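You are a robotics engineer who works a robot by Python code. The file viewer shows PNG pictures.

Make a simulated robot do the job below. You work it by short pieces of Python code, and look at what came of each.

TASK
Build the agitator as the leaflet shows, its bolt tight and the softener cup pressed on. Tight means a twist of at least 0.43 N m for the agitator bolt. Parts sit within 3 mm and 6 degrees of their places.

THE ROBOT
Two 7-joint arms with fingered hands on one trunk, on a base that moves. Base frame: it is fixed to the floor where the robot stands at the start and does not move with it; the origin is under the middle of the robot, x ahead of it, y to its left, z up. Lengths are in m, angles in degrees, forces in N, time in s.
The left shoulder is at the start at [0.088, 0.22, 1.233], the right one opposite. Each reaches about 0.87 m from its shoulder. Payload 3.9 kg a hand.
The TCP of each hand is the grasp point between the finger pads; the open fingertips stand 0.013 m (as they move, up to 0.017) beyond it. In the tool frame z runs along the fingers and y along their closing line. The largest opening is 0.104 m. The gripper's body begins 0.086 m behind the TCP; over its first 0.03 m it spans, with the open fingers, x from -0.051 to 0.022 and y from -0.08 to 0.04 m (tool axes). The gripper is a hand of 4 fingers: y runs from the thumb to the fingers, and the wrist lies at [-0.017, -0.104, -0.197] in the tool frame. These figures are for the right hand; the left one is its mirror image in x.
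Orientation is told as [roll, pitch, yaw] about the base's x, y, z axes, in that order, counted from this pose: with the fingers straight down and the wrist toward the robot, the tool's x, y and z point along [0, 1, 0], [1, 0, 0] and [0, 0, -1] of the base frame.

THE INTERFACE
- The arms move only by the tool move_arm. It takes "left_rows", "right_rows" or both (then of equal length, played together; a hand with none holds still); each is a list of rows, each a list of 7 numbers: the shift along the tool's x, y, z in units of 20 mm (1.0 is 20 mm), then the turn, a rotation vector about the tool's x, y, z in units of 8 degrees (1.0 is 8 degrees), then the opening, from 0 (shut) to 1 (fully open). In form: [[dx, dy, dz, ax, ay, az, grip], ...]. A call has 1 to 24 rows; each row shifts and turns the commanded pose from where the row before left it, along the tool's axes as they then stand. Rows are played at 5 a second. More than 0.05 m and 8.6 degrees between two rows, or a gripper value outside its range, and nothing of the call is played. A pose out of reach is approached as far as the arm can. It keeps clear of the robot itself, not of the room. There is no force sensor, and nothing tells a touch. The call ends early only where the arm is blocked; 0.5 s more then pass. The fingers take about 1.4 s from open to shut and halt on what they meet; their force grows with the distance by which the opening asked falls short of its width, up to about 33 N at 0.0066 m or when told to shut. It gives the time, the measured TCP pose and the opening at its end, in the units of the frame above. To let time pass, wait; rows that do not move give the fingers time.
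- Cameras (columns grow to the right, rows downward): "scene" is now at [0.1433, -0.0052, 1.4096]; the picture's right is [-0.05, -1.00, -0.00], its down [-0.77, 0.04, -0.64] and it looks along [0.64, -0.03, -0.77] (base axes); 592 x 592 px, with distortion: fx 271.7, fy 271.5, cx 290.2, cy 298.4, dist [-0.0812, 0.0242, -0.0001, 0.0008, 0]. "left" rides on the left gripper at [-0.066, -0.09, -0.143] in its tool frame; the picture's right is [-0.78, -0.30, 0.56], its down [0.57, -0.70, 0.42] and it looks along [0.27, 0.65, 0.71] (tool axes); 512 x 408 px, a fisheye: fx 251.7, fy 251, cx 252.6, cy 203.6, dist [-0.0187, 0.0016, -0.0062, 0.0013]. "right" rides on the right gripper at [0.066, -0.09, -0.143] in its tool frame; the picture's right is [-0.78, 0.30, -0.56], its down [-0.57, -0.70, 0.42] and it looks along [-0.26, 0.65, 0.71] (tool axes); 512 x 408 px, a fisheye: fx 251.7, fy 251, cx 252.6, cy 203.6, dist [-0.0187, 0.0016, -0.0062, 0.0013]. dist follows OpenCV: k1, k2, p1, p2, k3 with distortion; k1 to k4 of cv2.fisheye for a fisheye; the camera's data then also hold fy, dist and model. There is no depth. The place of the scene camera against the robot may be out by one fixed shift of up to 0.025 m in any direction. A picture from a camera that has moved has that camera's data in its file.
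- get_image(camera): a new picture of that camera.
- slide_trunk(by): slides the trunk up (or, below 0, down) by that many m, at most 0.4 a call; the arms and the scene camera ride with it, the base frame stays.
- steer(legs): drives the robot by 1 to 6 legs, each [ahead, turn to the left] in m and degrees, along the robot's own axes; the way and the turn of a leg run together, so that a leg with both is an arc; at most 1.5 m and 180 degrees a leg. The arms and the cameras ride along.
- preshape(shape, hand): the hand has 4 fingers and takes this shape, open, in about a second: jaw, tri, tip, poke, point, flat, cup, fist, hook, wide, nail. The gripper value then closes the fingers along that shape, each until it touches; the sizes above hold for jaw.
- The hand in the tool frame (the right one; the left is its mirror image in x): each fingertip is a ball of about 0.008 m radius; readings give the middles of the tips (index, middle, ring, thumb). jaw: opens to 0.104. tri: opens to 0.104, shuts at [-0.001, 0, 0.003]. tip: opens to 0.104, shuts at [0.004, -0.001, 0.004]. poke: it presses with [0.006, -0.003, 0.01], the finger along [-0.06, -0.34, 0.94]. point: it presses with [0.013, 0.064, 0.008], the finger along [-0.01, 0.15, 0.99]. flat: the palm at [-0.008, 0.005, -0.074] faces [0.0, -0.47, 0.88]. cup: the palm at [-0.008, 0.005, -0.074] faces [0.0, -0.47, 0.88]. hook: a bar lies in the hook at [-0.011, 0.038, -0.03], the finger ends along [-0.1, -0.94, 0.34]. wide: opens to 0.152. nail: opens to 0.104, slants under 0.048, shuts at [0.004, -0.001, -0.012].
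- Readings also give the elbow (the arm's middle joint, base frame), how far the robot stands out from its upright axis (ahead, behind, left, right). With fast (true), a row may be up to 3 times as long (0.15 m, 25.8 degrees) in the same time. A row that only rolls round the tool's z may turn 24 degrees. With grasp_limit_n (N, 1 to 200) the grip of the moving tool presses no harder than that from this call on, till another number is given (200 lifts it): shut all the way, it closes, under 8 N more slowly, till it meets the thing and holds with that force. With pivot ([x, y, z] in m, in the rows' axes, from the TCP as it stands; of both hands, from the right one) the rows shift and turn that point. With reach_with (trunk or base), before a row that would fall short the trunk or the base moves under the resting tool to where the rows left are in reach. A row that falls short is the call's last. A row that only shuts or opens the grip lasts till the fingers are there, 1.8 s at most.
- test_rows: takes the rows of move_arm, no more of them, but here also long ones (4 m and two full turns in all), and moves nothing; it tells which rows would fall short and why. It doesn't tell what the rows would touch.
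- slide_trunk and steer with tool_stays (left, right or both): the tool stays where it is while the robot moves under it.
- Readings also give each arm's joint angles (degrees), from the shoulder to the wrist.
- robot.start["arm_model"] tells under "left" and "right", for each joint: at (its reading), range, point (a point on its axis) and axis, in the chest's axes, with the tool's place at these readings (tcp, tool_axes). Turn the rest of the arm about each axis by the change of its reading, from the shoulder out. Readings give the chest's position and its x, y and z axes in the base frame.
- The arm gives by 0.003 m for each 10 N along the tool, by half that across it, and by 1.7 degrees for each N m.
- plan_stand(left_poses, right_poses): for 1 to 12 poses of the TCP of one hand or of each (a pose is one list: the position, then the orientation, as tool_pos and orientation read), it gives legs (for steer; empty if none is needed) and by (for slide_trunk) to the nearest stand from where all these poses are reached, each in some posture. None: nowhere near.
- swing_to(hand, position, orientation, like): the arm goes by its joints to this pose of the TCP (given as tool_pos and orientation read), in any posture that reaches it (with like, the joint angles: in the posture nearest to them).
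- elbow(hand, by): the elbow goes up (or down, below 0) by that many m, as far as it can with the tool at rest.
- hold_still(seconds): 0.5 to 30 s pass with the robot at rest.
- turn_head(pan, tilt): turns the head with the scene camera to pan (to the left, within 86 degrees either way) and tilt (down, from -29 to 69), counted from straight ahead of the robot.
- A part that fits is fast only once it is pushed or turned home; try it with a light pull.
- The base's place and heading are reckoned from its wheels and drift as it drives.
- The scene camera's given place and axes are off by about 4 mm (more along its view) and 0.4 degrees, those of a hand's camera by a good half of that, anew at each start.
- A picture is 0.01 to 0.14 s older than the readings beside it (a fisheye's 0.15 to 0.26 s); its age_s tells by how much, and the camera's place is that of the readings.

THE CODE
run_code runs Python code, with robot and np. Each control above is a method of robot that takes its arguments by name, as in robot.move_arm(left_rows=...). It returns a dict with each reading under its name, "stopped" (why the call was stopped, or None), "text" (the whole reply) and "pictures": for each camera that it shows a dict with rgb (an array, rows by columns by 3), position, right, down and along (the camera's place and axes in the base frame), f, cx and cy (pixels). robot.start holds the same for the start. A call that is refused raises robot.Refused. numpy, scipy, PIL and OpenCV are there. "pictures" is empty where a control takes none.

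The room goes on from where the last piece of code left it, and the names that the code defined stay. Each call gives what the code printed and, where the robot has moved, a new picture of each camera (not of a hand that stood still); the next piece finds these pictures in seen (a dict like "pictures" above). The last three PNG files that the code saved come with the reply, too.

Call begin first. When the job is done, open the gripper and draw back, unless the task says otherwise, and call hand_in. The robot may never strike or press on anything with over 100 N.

Request:
begin()

```text
The code runs in /workdir/runs/start0.
time_s: 0.0
left_tool_pos: [0.4968, 0.091, 1.1876]
left_orientation: [0.0, 0.0, 0.0]
left_finger_gap: 0.1037
left_shape: jaw
left_fingertips: [[-0.0128, 0.0589, 0.0032], [0.0106, 0.0604, 0.0032], [0.035, 0.0598, 0.0004], [0.0005, -0.0597, 0.0015]]
left_joint angles: [61.6, 50.7, -32.3, 132.7, 58.6, -112.6, 72.7]
left_elbow: [0.3182, 0.3863, 1.1806]
right_tool_pos: [0.4311, -0.4271, 1.139]
right_orientation: [-0.1, 0.0, 0.0]
right_finger_gap: 0.1035
right_shape: jaw
right_fingertips: [[0.0123, 0.0591, 0.0042], [-0.0107, 0.0598, 0.0039], [-0.0352, 0.0597, 0.0008], [0.0002, -0.0604, 0.0007]]
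right_joint angles: [-1.1, 56.4, 36.3, 133.6, 66.6, -102.7, 20.0]
right_elbow: [0.0912, -0.4747, 1.0777]
trunk travel left (down, up): [-0.675, 0.265]
robot x, y, heading: [-0.0042, -0.0014, -0.0]
stands out: [0.574, 0.235, 0.465, 0.549]
chest position: [0.0006, -0.0006, 1.2217]
chest axes: [[1.0, 0.0, -0.0002], [0.0, 1.0, 0.0001], [0.0002, -0.0001, 1.0]]
head pan, tilt: [-3.1, 50.5]
at 0 s; pictures: scene, right, left
```

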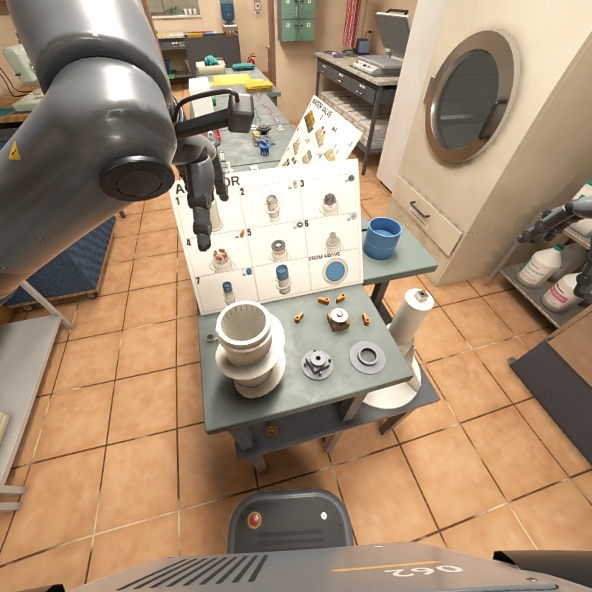

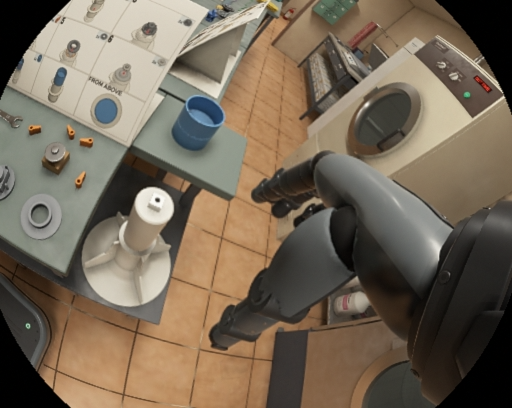

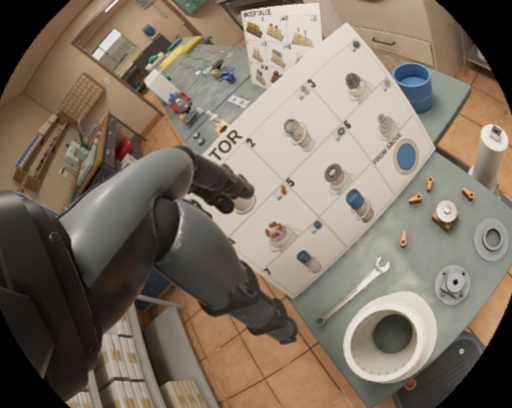

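```python
import numpy as np, cv2, json
from PIL import Image
print(robot.start.keys())
for k,v in robot.start.items():
    if k not in ('pictures','text'): print(k, v)
for c,p in robot.start['pictures'].items():
    print(c,{k:(v if k!='rgb' else v.shape) for k,v in p.items()})
def crop(p,x0,y0,x1,y1,s,name):
    im=p['rgb'] if isinstance(p,dict) else p
    a=im[y0:y1,x0:x1]
    a=cv2.resize(a,None,fx=s,fy=s,interpolation=cv2.INTER_CUBIC)
    Image.fromarray(a).save(name)
P=robot.start['pictures']
crop(P['scene'],160,150,450,450,3.5,'a.png')
crop(P['left'],180,10,512,400,3,'b.png')
crop(P['right'],0,0,260,330,3.5,'c.png')
```

```text
dict_keys(['stopped', 'text', 'time_s', 'left_tool_pos', 'left_orientation', 'left_finger_gap', 'left_shape', 'left_fingertips', 'left_joint angles', 'left_elbow', 'right_tool_pos', 'right_orientation', 'right_finger_gap', 'right_shape', 'right_fingertips', 'right_joint angles', 'right_elbow', 'trunk travel left (down, up)', 'robot x, y, heading', 'stands out', 'chest position', 'chest axes', 'head pan, tilt', 'pictures', 'arm_model'])
stopped None
time_s 0.0
left_tool_pos [0.4968, 0.091, 1.1876]
left_orientation [0.0, 0.0, 0.0]
left_finger_gap 0.1037
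left_shape jaw
left_fingertips [[-0.0128, 0.0589, 0.0032], [0.0106, 0.0604, 0.0032], [0.035, 0.0598, 0.0004], [0.0005, -0.0597, 0.0015]]
left_joint angles [61.6, 50.7, -32.3, 132.7, 58.6, -112.6, 72.7]
left_elbow [0.3182, 0.3863, 1.1806]
right_tool_pos [0.4311, -0.4271, 1.139]
right_orientation [-0.1, 0.0, 0.0]
right_finger_gap 0.1035
right_shape jaw
right_fingertips [[0.0123, 0.0591, 0.0042], [-0.0107, 0.0598, 0.0039], [-0.0352, 0.0597, 0.0008], [0.0002, -0.0604, 0.0007]]
right_joint angles [-1.1, 56.4, 36.3, 133.6, 66.6, -102.7, 20.0]
right_elbow [0.0912, -0.4747, 1.0777]
trunk travel left (down, up) [-0.675, 0.265]
robot x, y, heading [-0.0042, -0.0014, -0.0]
stands out [0.574, 0.235, 0.465, 0.549]
chest position [0.0006, -0.0006, 1.2217]
chest axes [[1.0, 0.0, -0.0002], [0.0, 1.0, 0.0001], [0.0002, -0.0001, 1.0]]
head pan, tilt [-3.1, 50.5]
arm_model {'left': {'at': [61.56, 50.68, -32.31, 132.71, 58.63, -112.62, 72.65], 'range': [[-66.0, 170.0], [-23.0, 147.0], [-147.0, 147.0], [2.0, 144.0], [-164.0, 164.0], [-115.0, 115.0], [-172.0, 172.0]], 'point': [[0.0698, 0.1536, 0.0001], [0.0879, 0.22, 0.0103], [0.1515, 0.2759, -0.0084], [0.3197, 0.3883, -0.039], [0.3479, 0.2942, 0.0169], [0.3922, 0.1084, 0.1619], [0.4253, 0.1084, 0.118]], 'axis': [[0.0, -0.9554, -0.2954], [0.476, -0.2598, 0.8402], [-0.7334, -0.6445, 0.2163], [0.1557, -0.469, -0.8694], [0.0112, 0.8809, -0.4732], [-0.7623, -0.2987, -0.5742], [-0.6017, 0.0001, 0.7987]], 'slides': [False, False, False, False, False, False, False], 'tcp': [0.4966, 0.0916, -0.0346], 'tool_axes': [[-0.0004, 1.0, -0.0004], [1.0, 0.0004, -0.0001], [-0.0001, -0.0004, -1.0]]}, 'right': {'at': [-1.1, 56.43, 36.26, 133.58, 66.58, -102.72, 20.04], 'range': [[-66.0, 170.0], [-23.0, 147.0], [-147.0, 147.0], [2.0, 144.0], [-164.0, 164.0], [-115.0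, 115.0], [-172.0, 172.0]], 'point': [[0.0698, -0.1534, 0.0001], [0.0694, -0.2229, 0.0001], [0.0681, -0.2952, -0.0478], [0.0894, -0.4738, -0.1455], [0.1711, -0.4621, -0.0683], [0.3269, -0.4425, 0.113], [0.36, -0.4425, 0.0691]], 'axis': [[0.0, -0.9553, 0.2956], [-0.9998, 0.0057, 0.0182], [-0.0148, -0.8332, -0.5527], [-0.5816, -0.4425, 0.6826], [0.5994, 0.3342, 0.7273], [0.2735, -0.9395, 0.2063], [0.6019, -0.0001, -0.7986]], 'slides': [False, False, False, False, False, False, False], 'tcp': [0.4313, -0.4257, -0.0835], 'tool_axes': [[0.0001, 1.0, -0.0001], [1.0, -0.0001, 0.0001], [0.0001, -0.0001, -1.0]]}}
scene {'position': array([ 0.1433, -0.0052,  1.4096]), 'right': array([-5.370e-02, -9.986e-01, -1.000e-04]), 'down': array([-0.7703,  0.0415, -0.6363]), 'along': array([ 0.6354, -0.0341, -0.7714]), 'f': 271.7, 'cx': 290.2, 'cy': 298.4, 'fy': 271.5, 'dist': array([-0.0812,  0.0242, -0.0001,  0.0008,  0.    ]), 'model': 'radial', 'age_s': 0.135, 'rgb': (592, 592, 3)}
right {'position': array([ 0.339 , -0.3589,  1.2829]), 'right': array([ 0.2967, -0.7749,  0.5582]), 'down': array([-0.7012, -0.5736, -0.4235]), 'along': array([ 0.6482, -0.2657, -0.7136]), 'f': 251.7, 'cx': 252.6, 'cy': 203.6, 'fy': 251.0, 'dist': array([-0.0187,  0.0016, -0.0062,  0.0013]), 'model': 'fisheye', 'age_s': 0.171, 'rgb': (408, 512, 3)}
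left {'position': array([0.4067, 0.0236, 1.3295]), 'right': array([-0.2958, -0.7758, -0.5574]), 'down': array([-0.7014,  0.5725, -0.4245]), 'along': array([ 0.6485,  0.2653, -0.7135]), 'f': 251.7, 'cx': 252.6, 'cy': 203.6, 'fy': 251.0, 'dist': array([-0.0187,  0.0016, -0.0062,  0.0013]), 'model': 'fisheye', 'age_s': 0.206, 'rgb': (408, 512, 3)}
at 0 s; pictures: a.png, b.png, c.png
```

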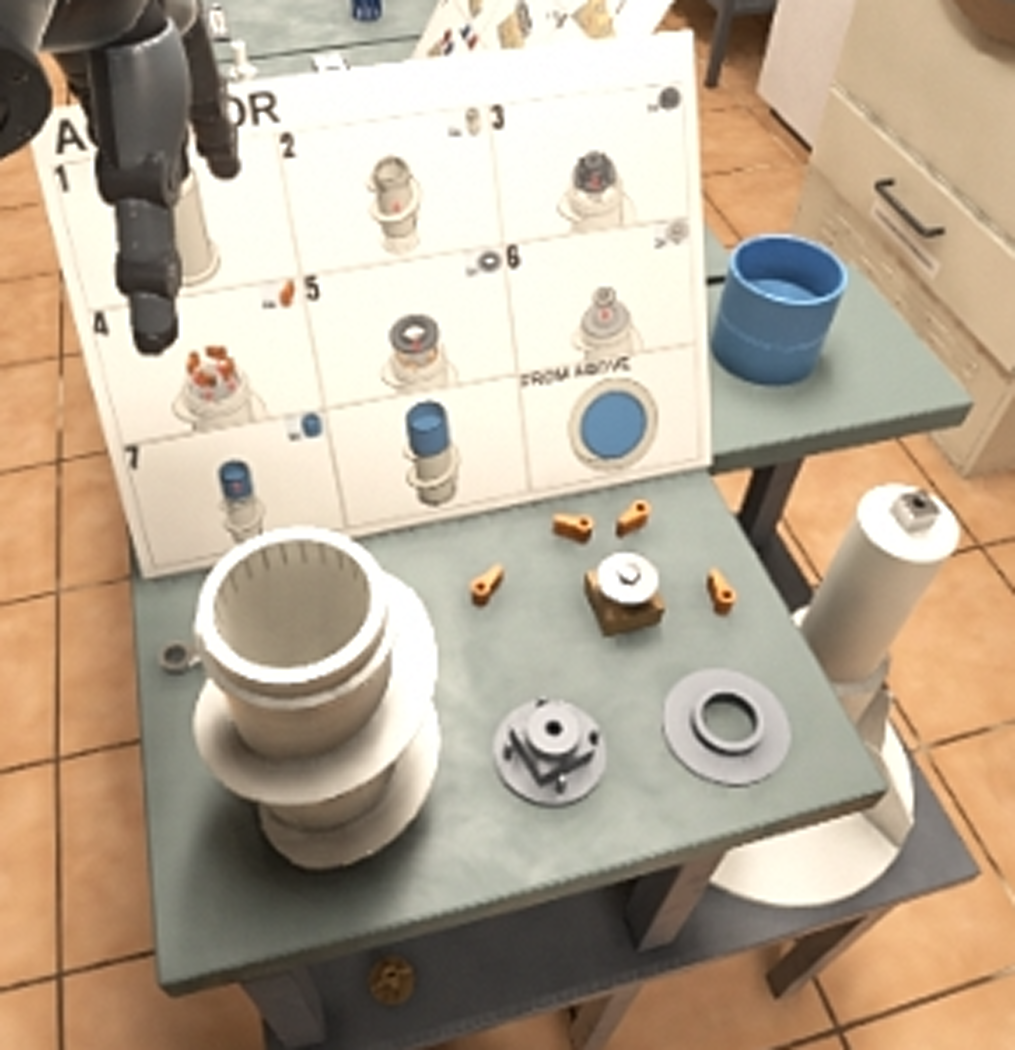

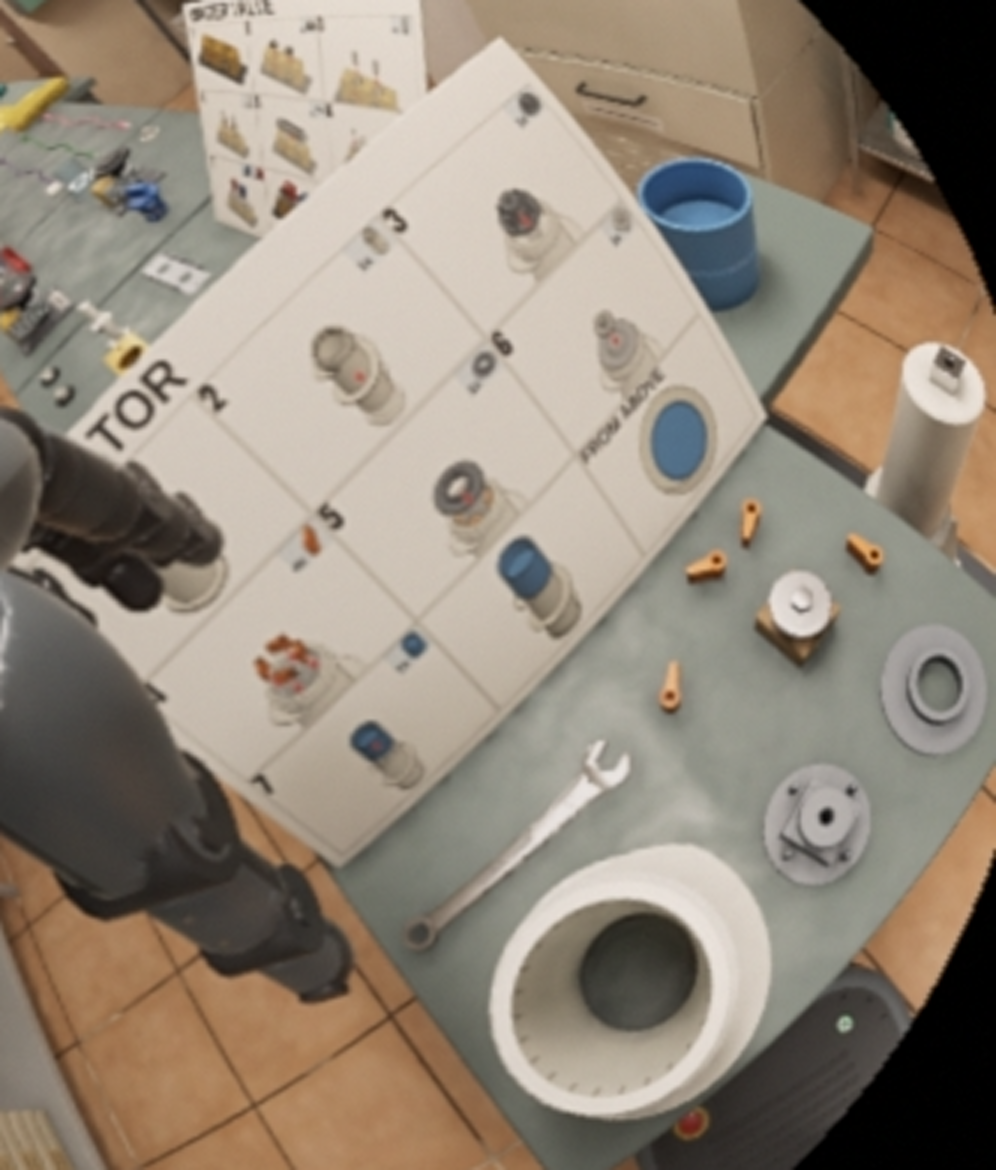

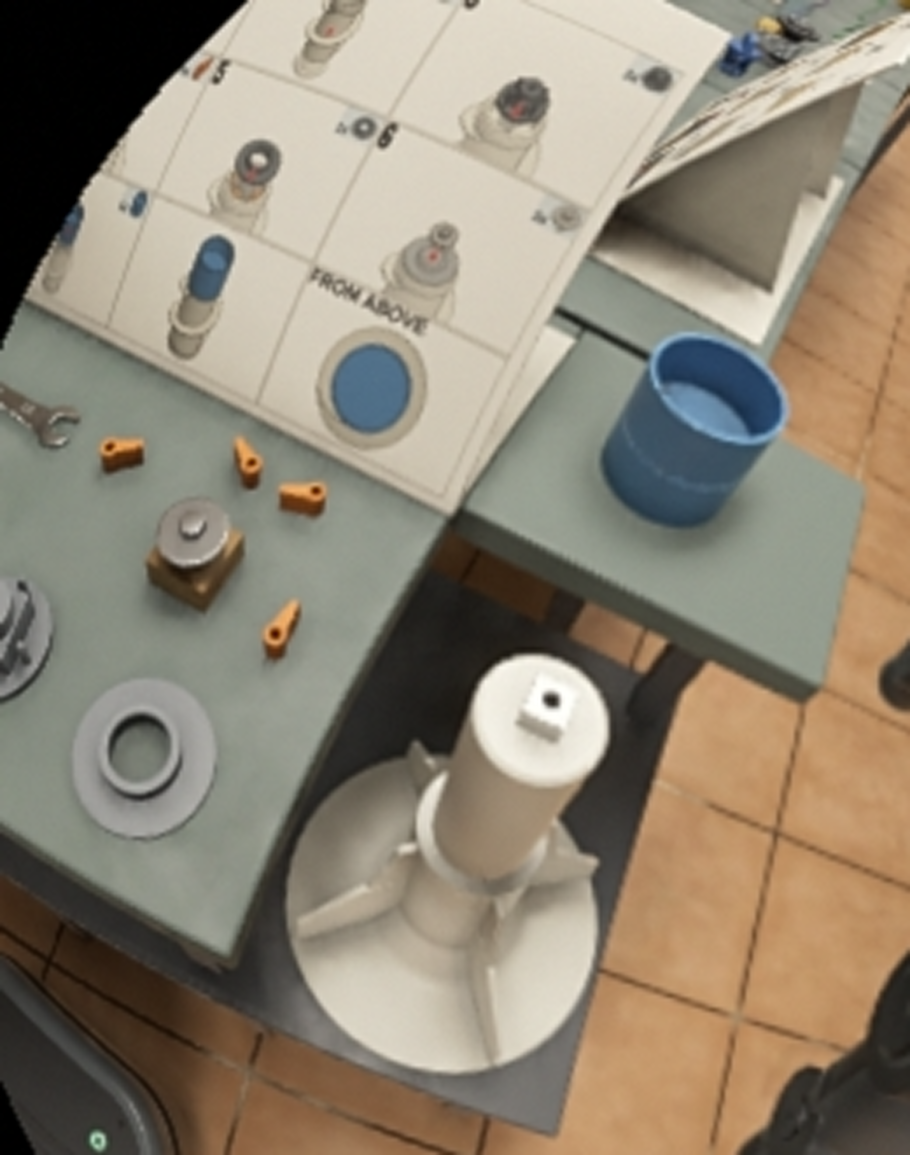

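```python
lib = r'''
import numpy as np, cv2
from PIL import Image
from scipy.spatial.transform import Rotation as Rot
np.set_printoptions(precision=4,suppress=True,linewidth=160)
R0=np.array([[0,1,0],[1,0,0],[0,0,-1]],float).T
def o2R(o): return Rot.from_euler('xyz',o,degrees=True).as_matrix()@R0
def R2o(R): return Rot.from_matrix(R@R0.T).as_euler('xyz',degrees=True)
def rotv(ax,deg):
    ax=np.array(ax,float); return Rot.from_rotvec(ax/np.linalg.norm(ax)*np.radians(deg)).as_matrix()
def unit(v): v=np.array(v,float); return v/np.linalg.norm(v)
def camR(p):
    M=np.array([p['right'],p['down'],p['along']],float).T
    U,_,Vt=np.linalg.svd(M); return U@Vt
def Kmat(p): return np.array([[p['f'],0,p['cx']],[0,p.get('fy',p['f']),p['cy']],[0,0,1.]])
def proj(p,X):
    X=np.array(X,float); one=X.ndim==1; X=X.reshape(-1,3)
    c=(X-p['position'])@camR(p); d=p['dist']
    if p['model']=='fisheye':
        r=np.hypot(c[:,0],c[:,1]); th=np.arctan2(r,c[:,2])
        td=th*(1+d[0]*th**2+d[1]*th**4+d[2]*th**6+d[3]*th**8)
        s=td/np.maximum(r,1e-12); x=c[:,0]*s; y=c[:,1]*s
    else:
        a=c[:,0]/c[:,2]; b=c[:,1]/c[:,2]; r2=a*a+b*b
        k=1+d[0]*r2+d[1]*r2**2+d[4]*r2**3
        x=a*k+2*d[2]*a*b+d[3]*(r2+2*a*a); y=b*k+d[2]*(r2+2*b*b)+2*d[3]*a*b
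    uv=np.stack([p['f']*x+p['cx'],p['fy']*y+p['cy']],1)
    return uv[0] if one else uv
def ray(p,uv):
    uv=np.array(uv,float); one=uv.ndim==1; uv=uv.reshape(-1,2); d=p['dist']
    x=(uv[:,0]-p['cx'])/p['f']; y=(uv[:,1]-p['cy'])/p['fy']
    if p['model']=='fisheye':
        td=np.hypot(x,y); th=td.copy()
        for i in range(20): th=td/(1+d[0]*th**2+d[1]*th**4+d[2]*th**6+d[3]*th**8)
        s=np.sin(th)/np.maximum(td,1e-12); c=np.stack([x*s,y*s,np.cos(th)],1)
    else:
        a=x.copy(); b=y.copy()
        for i in range(30):
            r2=a*a+b*b; k=1+d[0]*r2+d[1]*r2**2+d[4]*r2**3
            a,b=(x-2*d[2]*a*b-d[3]*(r2+2*a*a))/k,(y-d[2]*(r2+2*b*b)-2*d[3]*a*b)/k
        c=np.stack([a,b,np.ones_like(a)],1); c/=np.linalg.norm(c,axis=1)[:,None]
    w=c@camR(p).T
    return w[0] if one else w
def onz(p,uv,z):
    d=ray(p,uv); o=np.array(p['position'])
    if d.ndim==1: return o+d*(z-o[2])/d[2]
    return o+d*((z-o[2])/d[:,2])[:,None]
def tri(*obs):
    A=np.zeros((3,3)); b=np.zeros(3)
    for p,uv in obs:
        d=ray(p,uv); M=np.eye(3)-np.outer(d,d); A+=M; b+=M@p['position']
    X=np.linalg.solve(A,b)
    return X,[np.round(proj(p,X)-np.array(uv),1).tolist() for p,uv in obs]
def crop(p,x0,y0,x1,y1,s,name=None,pts=None,grid=True,gamma=1.0,lines=None):
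    im=p['rgb'] if isinstance(p,dict) else p
    x0,y0,x1,y1=[int(round(v)) for v in (x0,y0,x1,y1)]
    W,H=int((x1-x0)*s),int((y1-y0)*s)
    M=np.array([[1/s,0,x0+0.5/s-0.5],[0,1/s,y0+0.5/s-0.5]])
    a=cv2.warpAffine(np.ascontiguousarray(im),M,(W,H),flags=cv2.INTER_CUBIC|cv2.WARP_INVERSE_MAP)
    if gamma!=1: a=(255*(a/255.)**gamma).astype(np.uint8)
    T=lambda u,v:((u-x0+.5)*s-.5,(v-y0+.5)*s-.5)
    if grid:
        st=5 if s>=10 else 10 if s>=5 else 20 if s>=2.5 else 50
        for u in range((x0//st+1)*st,x1,st):
            X=int(round(T(u,0)[0])); cv2.line(a,(X,0),(X,7),(255,255,0),1); cv2.putText(a,str(u),(X-12,19),0,0.38,(255,0,0),1)
        for v in range((y0//st+1)*st,y1,st):
            Y=int(round(T(0,v)[1])); cv2.line(a,(0,Y),(7,Y),(255,255,0),1); cv2.putText(a,str(v),(9,Y+4),0,0.38,(255,0,0),1)
    if pts is not None:
        for u,v in np.array(pts).reshape(-1,2):
            X,Y=T(u,v); cv2.circle(a,(int(X*16),int(Y*16)),28,(255,0,255),-1,cv2.LINE_AA,4)
    if lines is not None:
        cols=[(255,0,255),(0,200,255),(0,255,0),(255,60,0),(255,255,0)]
        for i,L in enumerate(lines):
            q=np.array([T(u,v) for u,v in L]); cv2.polylines(a,[(q*16).astype(np.int32)],False,cols[i%5],1,cv2.LINE_AA,4)
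    if name: Image.fromarray(a).save(name)
    return a
def plane_view(p,c,ex,ey,half,res=800):
    """picture of the plane through c, spanned by ex (right) and ey (up)"""
    hx,hy=(half if np.ndim(half) else (half,half))
    W=res; H=int(res*hy/hx)
    a=(np.arange(W)-(W-1)/2)*2*hx/W; b=-(np.arange(H)-(H-1)/2)*2*hx/W
    A,B=np.meshgrid(a,b)
    X=np.array(c)+A[...,None]*np.array(ex)+B[...,None]*np.array(ey)
    uv=proj(p,X.reshape(-1,3)).reshape(H,W,2).astype(np.float32)
    return cv2.remap(np.ascontiguousarray(p['rgb']),uv[...,0],uv[...,1],cv2.INTER_CUBIC)
def top(p,c,half,res=800,name=None,step=None,gamma=1.0,lines=None):
    """from above: up is +x, left is +y; ticks in mm"""
    a=plane_view(p,c,[0,-1,0],[1,0,0],half,res)
    if gamma!=1: a=(255*(a/255.)**gamma).astype(np.uint8)
    k=res/(2*half); step=step or (0.005 if half<=0.03 else 0.01 if half<=0.07 else 0.02 if half<=0.15 else 0.05)
    T=lambda x,y:((res-1)/2-(y-c[1])*k,(res-1)/2-(x-c[0])*k)
    for i in range(int(np.ceil((c[1]-half)/step)),int((c[1]+half)/step)+1):
        X=int(round(T(0,i*step)[0])); cv2.line(a,(X,0),(X,7),(255,255,0),1); cv2.putText(a,'%d'%round(i*step*1000),(X-14,19),0,0.36,(255,0,0),1)
    for i in range(int(np.ceil((c[0]-half)/step)),int((c[0]+half)/step)+1):
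        Y=int(round(T(i*step,0)[1])); cv2.line(a,(0,Y),(7,Y),(255,255,0),1); cv2.putText(a,'%d'%round(i*step*1000),(9,Y+4),0,0.36,(255,0,0),1)
    if lines is not None:
        cols=[(255,0,255),(0,200,255),(0,255,0),(255,60,0),(255,255,0)]
        for i,L in enumerate(lines):
            q=np.array([T(w[0],w[1]) for w in L]); cv2.polylines(a,[(q*16).astype(np.int32)],False,cols[i%5],1,cv2.LINE_AA,4)
    if name: Image.fromarray(a).save(name)
    return a
def topxy(c,half,res,u,v):
    k=res/(2*half); return np.array([c[0]-(v-(res-1)/2)/k,c[1]-(u-(res-1)/2)/k,c[2]])
def look(p,X,fov,res=800,name=None,up=(0,0,1),gamma=1.0):
    """upright pinhole view toward X"""
    d=np.array(X)-p['position']; L=np.linalg.norm(d); d=d/L
    ex=unit(np.cross(d,up)); ey=np.cross(ex,d)
    a=plane_view(p,X,ex,ey,L*np.tan(np.radians(fov/2)),res)
    if gamma!=1: a=(255*(a/255.)**gamma).astype(np.uint8)
    if name: Image.fromarray(a).save(name)
    return a
def circ(c,r,n=48,R=None):
    t=np.linspace(0,2*np.pi,n+1); q=np.stack([r*np.cos(t),r*np.sin(t),0*t],1)
    if R is not None: q=q@R.T
    return np.array(c)+q
def save(name,*ims,ax=1):
    if ax==1:
        H=max(i.shape[0] for i in ims); ims=[np.pad(i,((0,H-i.shape[0]),(0,4),(0,0))) for i in ims]
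    else:
        W=max(i.shape[1] for i in ims); ims=[np.pad(i,((0,4),(0,W-i.shape[1]),(0,0))) for i in ims]
    Image.fromarray(np.concatenate(ims,ax)).save(name)
'''
open('lib.py','w').write(lib); exec(lib)
P=robot.start['pictures']; S,L,Rr=P['scene'],P['left'],P['right']
f=lambda x0,y0,s:(lambda u,v:(x0+(u+.5)/s-.5,y0+(v+.5)/s-.5))
s_=f(160,150,3.5); l_=f(180,10,3); r_=f(0,0,3.5)
print('post hole',tri((S,s_(916,503)),(L,l_(950,359)),(Rr,r_(552,701))))
print('bolt',tri((S,s_(629,573)),(L,l_(802,600)),(Rr,r_(193,524))))
print('ring',tri((S,s_(727,716)),(L,l_(938,686)),(Rr,r_(138,752))))
print('cam hole',tri((S,s_(554,728)),(L,l_(826,817))))
print('dog a',tri((S,s_(480,592)),(L,l_(669,695)),(Rr,r_(108,447))))
print('dog b',tri((S,s_(582,526)),(L,l_(714,561)),(Rr,r_(253,465))))
print('dog c',tri((S,s_(641,510)),(L,l_(753,509)),(Rr,r_(317,491))))
print('dog d',tri((S,s_(725,595)),(L,l_(875,554)),(Rr,r_(273,633))))
print('cup',tri((S,s_(789,271)),(L,l_(696,194)),(Rr,r_(718,390))))
print('auger top',tri((S,s_(293,607)),(L,l_(612,1000))))
print('leaflet br',tri((S,s_(710,469)),(L,l_(767,414)),(Rr,r_(450,515))))
print('leaflet bl',tri((S,s_(141,577)),(L,l_(341,866))))
print('leaflet tr',tri((S,s_(692,30)),(L,l_(501,39)),(Rr,r_(728,36))))
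print('table corner',tri((S,s_(885,790)),(Rr,r_(235,955))))
print('wrench ring',tri((S,s_(173,656)),(L,l_(420,934))))
print('shelf corner',tri((S,s_(977,873)),(Rr,r_(556,1134))))
```

```text
post hole (array([ 0.5494, -0.3415,  0.9231]), [[-1.0, -2.1], [1.5, 2.8], [1.7, 0.5]])
bolt (array([ 0.5109, -0.1358,  0.9089]), [[-1.1, -1.9], [1.5, 2.4], [1.1, 0.8]])
ring (array([ 0.4169, -0.1863,  0.8795]), [[-1.2, -1.4], [1.5, 2.6], [1.8, -0.1]])
cam hole (array([ 0.4102, -0.0796,  0.8828]), [[0.3, -0.1], [-0.3, 0.3]])
dog a (array([ 0.5212, -0.0395,  0.8844]), [[-0.7, -2.9], [1.4, 3.9], [1.3, 0.9]])
dog b (array([ 0.5746, -0.1164,  0.8821]), [[-0.9, -2.0], [1.5, 2.6], [1.1, 0.6]])
dog c (array([ 0.5843, -0.1603,  0.8861]), [[-1.0, -2.1], [1.5, 2.2], [0.9, 0.9]])
dog d (array([ 0.505 , -0.2036,  0.8875]), [[-1.1, -2.1], [1.6, 2.9], [1.6, 0.6]])
cup (array([ 0.7693, -0.3033,  0.9554]), [[-1.5, -1.2], [2.0, 1.3], [1.2, 0.2]])
auger top (array([0.3974, 0.0568, 1.0427]), [[0.6, -0.0], [-0.8, 0.5]])
leaflet br (array([ 0.6336, -0.2249,  0.8757]), [[-0.9, -2.6], [1.7, 3.1], [1.2, 0.8]])
leaflet bl (array([0.5605, 0.2015, 0.8529]), [[0.8, 0.1], [-0.8, 0.4]])
leaflet tr (array([ 0.7789, -0.1919,  1.1419]), [[-1.6, -0.2], [2.0, 0.3], [1.1, -0.3]])
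table corner (array([ 0.3689, -0.2788,  0.8632]), [[-1.2, -1.7], [-0.3, 2.6]])
wrench ring (array([0.4902, 0.1685, 0.8558]), [[0.6, 0.1], [-0.6, 0.3]])
shelf corner (array([ 0.4232, -0.5233,  0.5029]), [[-0.8, -0.8], [0.1, 1.1]])
at 0 s; pictures: none, as the robot has not moved
```

```python
lib2 = r'''
ST=dict(robot.start)
GR={'left':1.0,'right':1.0}
PICS=[]
def upd(r):
    for k,v in r.items():
        if k not in('pictures',): ST[k]=v
    if r.get('stopped'): print('STOPPED:',r['stopped'])
    return r
def pose(h): return np.array(ST[h+'_tool_pos'],float),o2R(ST[h+'_orientation'])
def mkrows(p0,Ra,p1,Rb,g,step=0.03,astep=7.0,n=None,g0=None):
    rv=Rot.from_matrix(Ra.T@Rb).as_rotvec(); d=np.array(p1)-p0
    if n is None: n=max(1,int(np.ceil(np.linalg.norm(d)/step-1e-9)),int(np.ceil(np.degrees(np.linalg.norm(rv))/astep-1e-9)))
    rows=[]; R=Ra
    for i in range(n):
        gi=g if g0 is None else g0+(g-g0)*(i+1)/n
        rows.append([*(R.T@d/n/0.02),*(np.degrees(rv)/n/8),float(gi)])
        R=R@Rot.from_rotvec(rv/n).as_matrix()
    return [[float(x) for x in r] for r in rows]
def play(h,rows,**kw):
    r=None
    for i in range(0,len(rows),24):
        r=upd(robot.move_arm(**{h+'_rows':rows[i:i+24]},**kw))
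        if r.get('stopped'): break
    GR[h]=rows[-1][6]
    return r
def show(h):
    print(h,'pos',ST[h+'_tool_pos'],'ori',ST[h+'_orientation'],'gap',ST[h+'_finger_gap'],'q',ST[h+'_joint angles'],'elb',ST[h+'_elbow'],'t',ST['time_s'])
def asR(R): 
    R=np.array(R,float); return o2R(R) if R.ndim==1 else R
def goto(h,p=None,R=None,g=None,step=0.03,astep=7.0,v=True,**kw):
    p0,Ra=pose(h); p=p0 if p is None else np.array(p,float); R=Ra if R is None else asR(R)
    g=GR[h] if g is None else g
    r=play(h,mkrows(p0,Ra,p,R,g,step,astep),**kw)
    p1,Rb=pose(h)
    if v:
        show(h); print('   err mm',np.round((p1-p)*1000,1),'deg',round(np.degrees(Rot.from_matrix(R.T@Rb).magnitude()),2))
    return r
def rel(h,d,g=None,step=0.03,v=True,**kw):
    p0,Ra=pose(h); g=GR[h] if g is None else g
    r=play(h,mkrows(p0,Ra,p0+np.array(d,float),Ra,g,step),**kw)
    if v: show(h)
    return r
def test(h,*poses):
    p0,Ra=pose(h); rows=[]
    for p,R in poses:
        R=asR(R); rows+=mkrows(p0,Ra,np.array(p,float),R,GR[h],n=1); p0,Ra=np.array(p,float),R
    r=robot.test_rows(**{h+'_rows':rows}); print(r['text']); return r
def grip(h,g,**kw):
    r=play(h,[[0,0,0,0,0,0,float(g)]],**kw); print(h,'gap',ST[h+'_finger_gap'],'tips',ST[h+'_fingertips']); return r
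def snap(c):
    r=robot.get_image(camera=c); p=dict(r['pictures'][c]); upd(r)
    p['cam']=c; p['st']={k:v for k,v in ST.items() if k not in('pictures','arm_model','text')}
    p['id']=len(PICS); PICS.append(p); return p
def camtool(h):
    s=1 if h=='right' else -1
    t=np.array([0.066*s,-0.09,-0.143])
    M=np.array([[-0.775,0.297*s,-0.558*s],[-0.573*s,-0.701,0.424],[-0.265*s,0.648,0.714]]).T
    U,_,Vt=np.linalg.svd(M); return t,U@Vt
'''
open('lib2.py','w').write(lib2); exec(lib2)
r=robot.get_image(camera='left'); print(r.keys()); print(r['text'])
for h in('left','right'):
    p,R=pose(h); c=robot.start['pictures'][h]
    print(h,R.T@(c['position']-p)); print((R.T@camR(c)).T); print(camtool(h)[1].T)
# leaflet plane
BR=np.array([0.6336,-0.2249,0.8757]); TR=np.array([0.7789,-0.1919,1.1419])
ey=unit(TR-BR); ex=unit(np.cross([0,0,1],-np.array([ey[0],ey[1],0])));print(ex,ey,np.cross(ex,ey))
```

```text
dict_keys(['stopped', 'text', 'taken', 'pictures'])
taken
left [-0.0674 -0.0901 -0.1419]
[[-0.7758 -0.2958  0.5574]
 [ 0.5725 -0.7014  0.4246]
 [ 0.2653  0.6485  0.7135]]
[[-0.7752 -0.2969  0.5576]
 [ 0.5734 -0.7012  0.4238]
 [ 0.2651  0.6482  0.7138]]
right [ 0.0679 -0.0921 -0.144 ]
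[[-0.7758  0.2967 -0.5568]
 [-0.5728 -0.7012  0.4245]
 [-0.2645  0.6483  0.714 ]]
[[-0.7752  0.2969 -0.5576]
 [-0.5734 -0.7012  0.4238]
 [-0.2651  0.6482  0.7138]]
[ 0.2215 -0.9752  0.    ] [0.4763 0.1082 0.8726] [-0.8509 -0.1933  0.4884]
at 0 s; pictures: none, as the robot has not moved
```

```python
lex,ley=ex,ey
test('left',([0.53,0.16,1.12],[0,0,0]))
goto('left',[0.53,0.16,1.12],[0,0,0])
a=snap('left')
Cc=BR+ley*0.155-lex*0.215
v=plane_view(a,Cc,lex,ley,(0.24,0.17),1400); save('a.png',v)
```

```text
every row is in reach
left fingertips at the last pose, as now bent (base frame): [[0.589, 0.148, 1.117], [0.59, 0.171, 1.116], [0.59, 0.195, 1.12], [0.47, 0.16, 1.119]]
left pos [0.5288, 0.1592, 1.1199] ori [0.0, 0.0, 0.0] gap 0.1037 q [49.7, 66.8, -34.4, 133.3, 56.7, -93.1, 66.3] elb [0.2558, 0.4541, 1.1852] t 1.4
   err mm [-1.2 -0.8 -0.1] deg 0.0
at 1 s; pictures: scene, left, a.png
```

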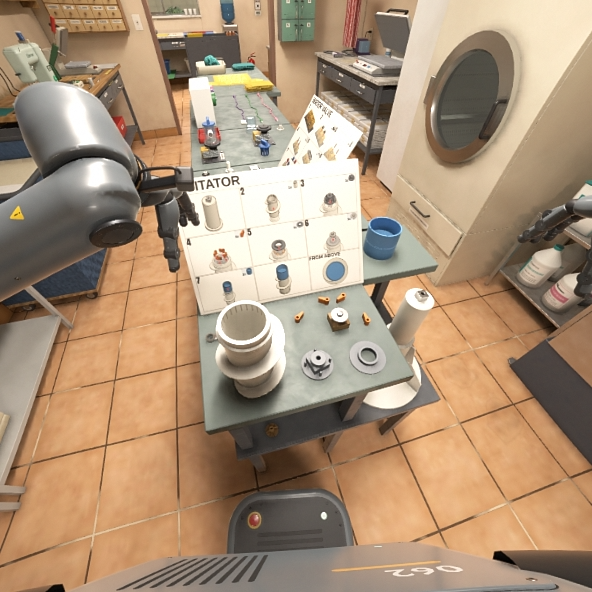

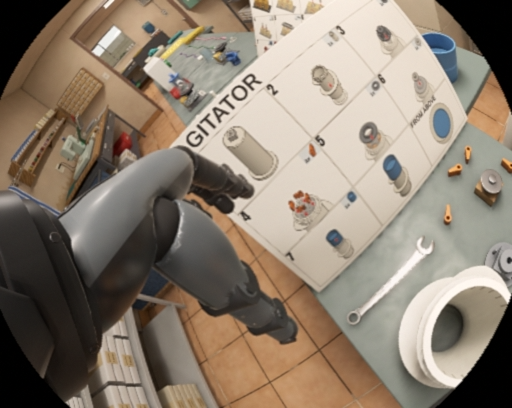

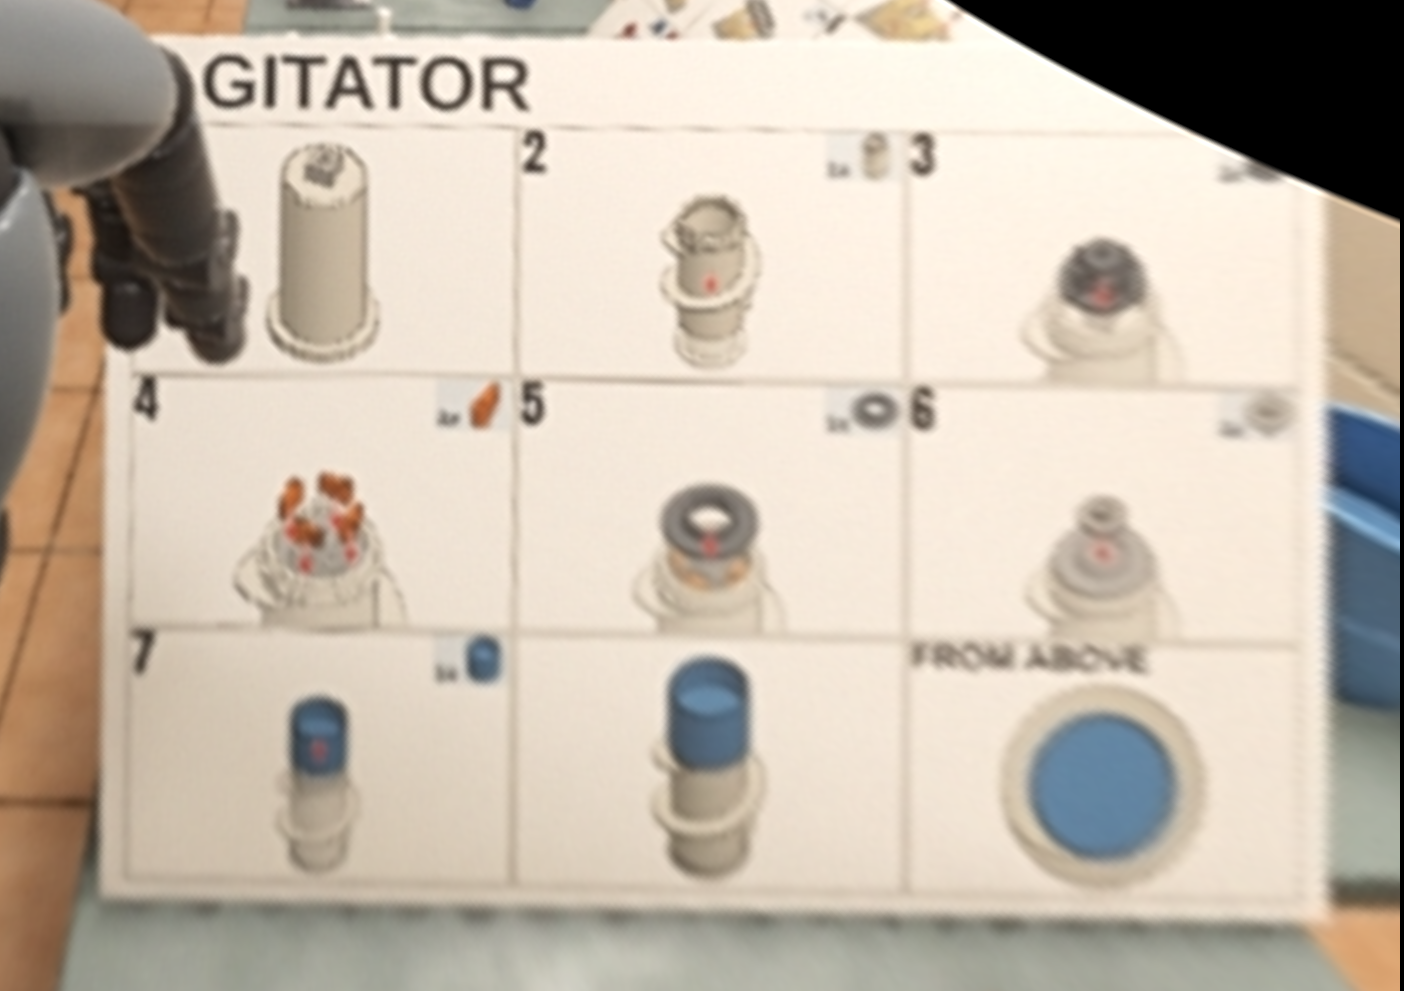

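```python
ln=np.cross(lex,ley)
def lpt(u,v): return Cc+lex*(u-700)*0.48/1400-ley*(v-495)*0.48/1400
def lclear(p,R,h='left',box=((-0.029,-0.052,-0.129),(0.051,0.042,-0.0))):
    pts=np.array([[x,y,z] for x in (box[0][0],box[1][0]) for y in (box[0][1],box[1][1]) for z in (box[0][2],box[1][2])])
    return ((p+pts@R.T-BR)@ln).min()
upd(robot.preshape(shape='fist',hand='left')); print(ST['left_fingertips'])
tc,Rc=camtool('left')
R=o2R([0,-18,15]); d=R@unit([-0.2,0.42,0.87]); print(d)
tgt=lpt(320,530); p=tgt-d*0.215-R@tc; print(tgt,p,lclear(p,R),'cam',p+R@tc,'wrist',p+R@np.array([0.017,-0.104,-0.197]))
test('left',(p,R))
```

```text
[[-0.008, -0.006, -0.0558], [0.0119, -0.0083, -0.0508], [0.0302, -0.0099, -0.0575], [-0.024, 0.0198, -0.0183]]
[ 0.7068 -0.0205 -0.7071]
[0.6252 0.1273 1.0005] [0.5816 0.229  1.0443] 0.009453573258290096 cam [0.4733 0.1317 1.1525] wrist [0.4228 0.2041 1.1995]
every row is in reach
left fingertips at the last pose, as now bent (base frame): [[0.562, 0.216, 1.095], [0.556, 0.234, 1.09], [0.547, 0.251, 1.096], [0.6, 0.209, 1.068]]
at 3 s; pictures: scene, left
```

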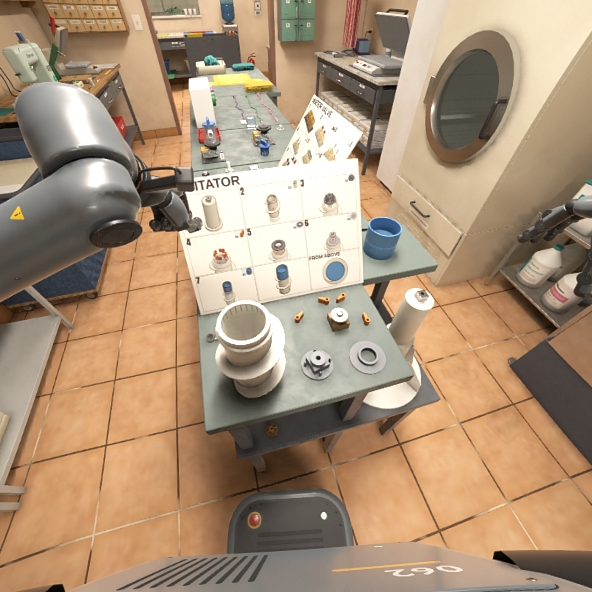

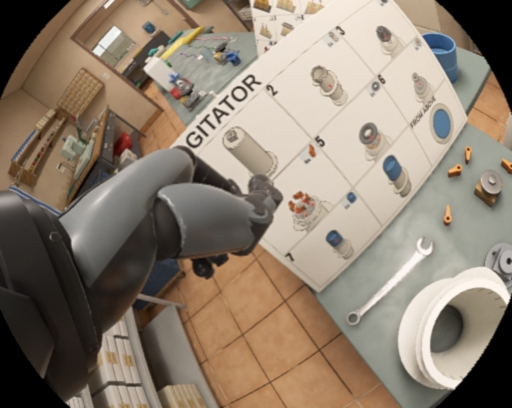

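```python
p=tgt-d*0.23-R@tc; print(lclear(p,R))
goto('left',p,R)
a=snap('left')
v=plane_view(a,lpt(320,530),lex,ley,(0.04,0.04),800); w=plane_view(a,lpt(710,540),lex,ley,(0.04,0.04),800); save('a.png',v,w)
v=plane_view(a,lpt(320,250),lex,ley,(0.05,0.05),700); w=plane_view(a,lpt(710,280),lex,ley,(0.05,0.05),700); save('b.png',v,w)
```

```text
0.023596268355855838
left pos [0.571, 0.2277, 1.0551] ori [-0.1, -17.9, 15.0] gap 0.0 q [33.7, 71.3, -42.2, 133.3, 20.1, -81.9, 81.5] elb [0.2038, 0.4786, 1.1545] t 4.3
   err mm [ 0.  -1.6  0.2] deg 0.14
at 4 s; pictures: scene, left, a.png, b.png
```

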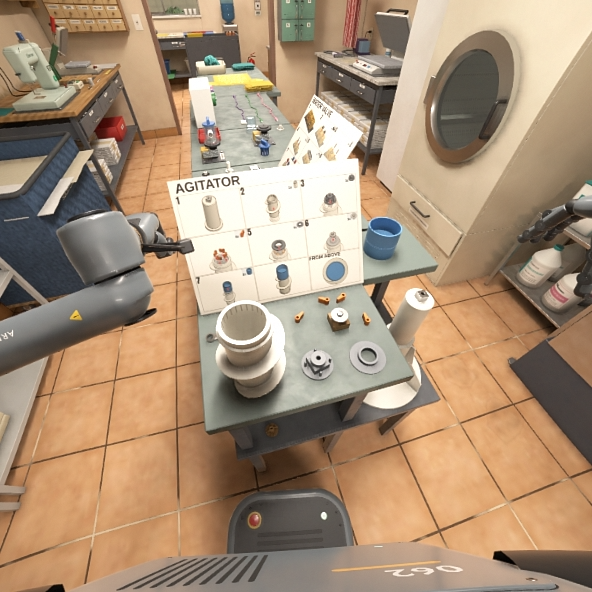

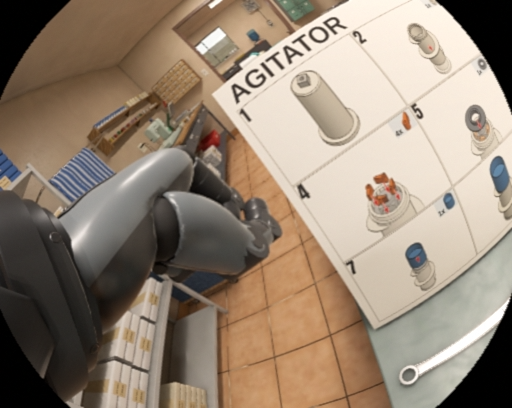

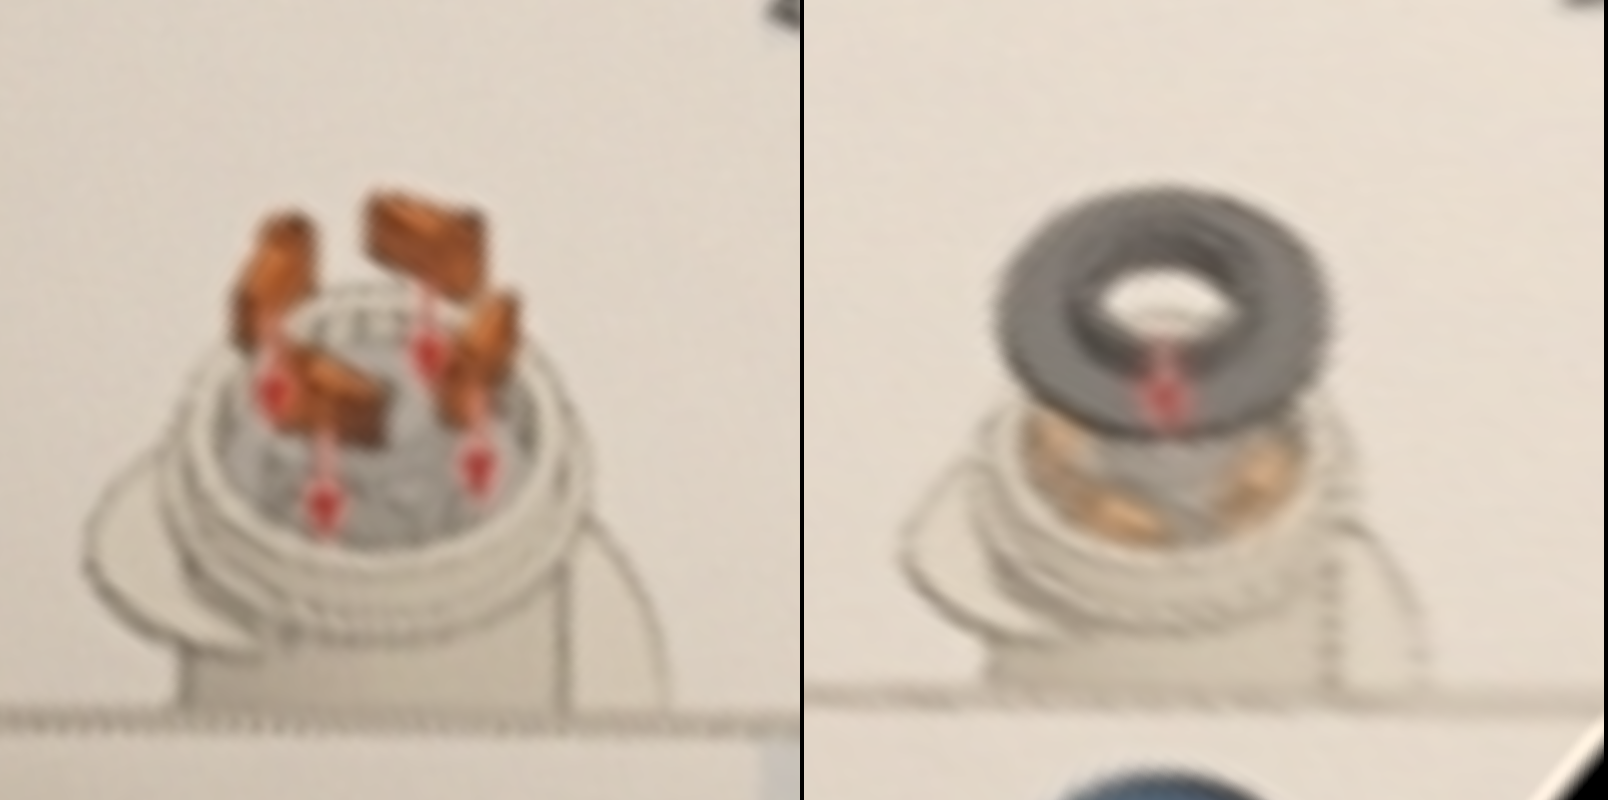

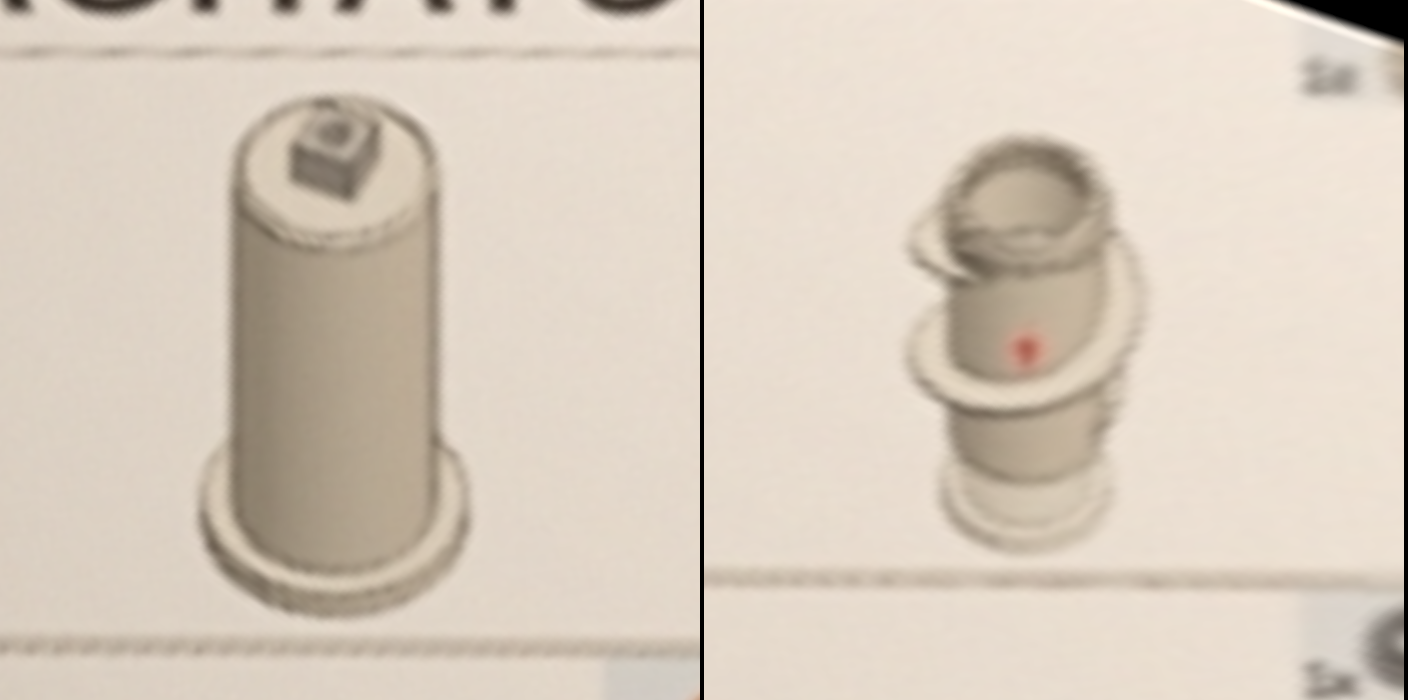

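```python
LP=[a]
for d_ in ([0,0,0],[0,0,0],[0,0,0.001],[0,0.001,0],[-0.001,0,0],[0,0,0.001],[0,0.001,0],[-0.001,0,0],[0,0,0.005]):
    rel('left',d_,v=False); q=snap('left'); LP.append(q); p,R=pose('left')
    print(d_,ST['left_tool_pos'],ST['left_orientation'],ST['left_joint angles'],R.T@(q['position']-p),ST['right_tool_pos'],ST['robot x, y, heading'],ST['chest position'],ST['time_s'])
```

```text
[0, 0, 0] [0.5703, 0.2284, 1.0541] [0.0, -17.9, 14.9] [33.6, 71.4, -42.2, 133.3, 20.1, -81.8, 81.4] [-0.0681 -0.0902 -0.1425] [0.4331, -0.4259, 1.1384] [-0.0042, -0.0014, -0.0] [0.0003, -0.0005, 1.2218] 4.8
[0, 0, 0] [0.5703, 0.2282, 1.0542] [0.0, -17.8, 14.9] [33.6, 71.4, -42.2, 133.3, 20.1, -81.8, 81.4] [-0.0682 -0.0905 -0.1424] [0.4303, -0.4271, 1.1388] [-0.0042, -0.0014, -0.0] [0.0007, -0.0004, 1.2209] 5.0
[0, 0, 0.001] [0.5705, 0.2291, 1.0554] [0.0, -17.8, 14.9] [33.5, 71.6, -42.0, 133.3, 20.3, -81.8, 81.3] [-0.0679 -0.091  -0.143 ] [0.4303, -0.427, 1.1388] [-0.0042, -0.0014, -0.0] [0.0007, -0.0003, 1.2209] 5.5
[0, 0.001, 0] [0.5692, 0.2298, 1.0557] [0.0, -17.9, 15.0] [33.2, 71.9, -41.7, 133.5, 20.4, -81.5, 81.3] [-0.0668 -0.0886 -0.1427] [0.4303, -0.4269, 1.1389] [-0.0042, -0.0014, -0.0] [0.0007, -0.0002, 1.2209] 6.2
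[-0.001, 0, 0] [0.5686, 0.2315, 1.0568] [0.0, -17.9, 14.9] [33.2, 72.1, -41.6, 133.7, 20.6, -81.6, 81.3] [-0.0679 -0.0892 -0.1421] [0.4303, -0.427, 1.1388] [-0.0042, -0.0014, -0.0] [0.0007, -0.0002, 1.2209] 6.7
[0, 0, 0.001] [0.5694, 0.2301, 1.0583] [0.0, -17.8, 14.9] [33.2, 72.1, -41.5, 133.7, 20.7, -81.7, 81.3] [-0.0663 -0.0908 -0.1418] [0.4303, -0.427, 1.1388] [-0.0042, -0.0014, -0.0] [0.0007, -0.0003, 1.2209] 7.3
[0, 0.001, 0] [0.5693, 0.2312, 1.0562] [0.0, -17.8, 14.9] [33.1, 72.2, -41.4, 133.6, 20.8, -81.5, 81.2] [-0.0667 -0.0904 -0.1425] [0.4303, -0.427, 1.1388] [-0.0042, -0.0014, -0.0] [0.0008, -0.0003, 1.2209] 7.7
[-0.001, 0, 0] [0.5692, 0.2318, 1.0561] [0.0, -17.8, 14.9] [32.8, 72.5, -41.2, 133.8, 20.8, -81.3, 81.3] [-0.0671 -0.0898 -0.1439] [0.4304, -0.427, 1.1388] [-0.0042, -0.0014, -0.0] [0.0008, -0.0003, 1.2209] 8.1
[0, 0, 0.005] [0.569, 0.2321, 1.0616] [0.0, -17.9, 14.9] [33.2, 72.6, -40.7, 134.0, 21.6, -81.7, 80.9] [-0.0666 -0.0908 -0.1435] [0.4304, -0.427, 1.1388] [-0.0042, -0.0014, -0.0] [0.0008, -0.0003, 1.2209] 8.6
at 9 s; pictures: scene, left
```

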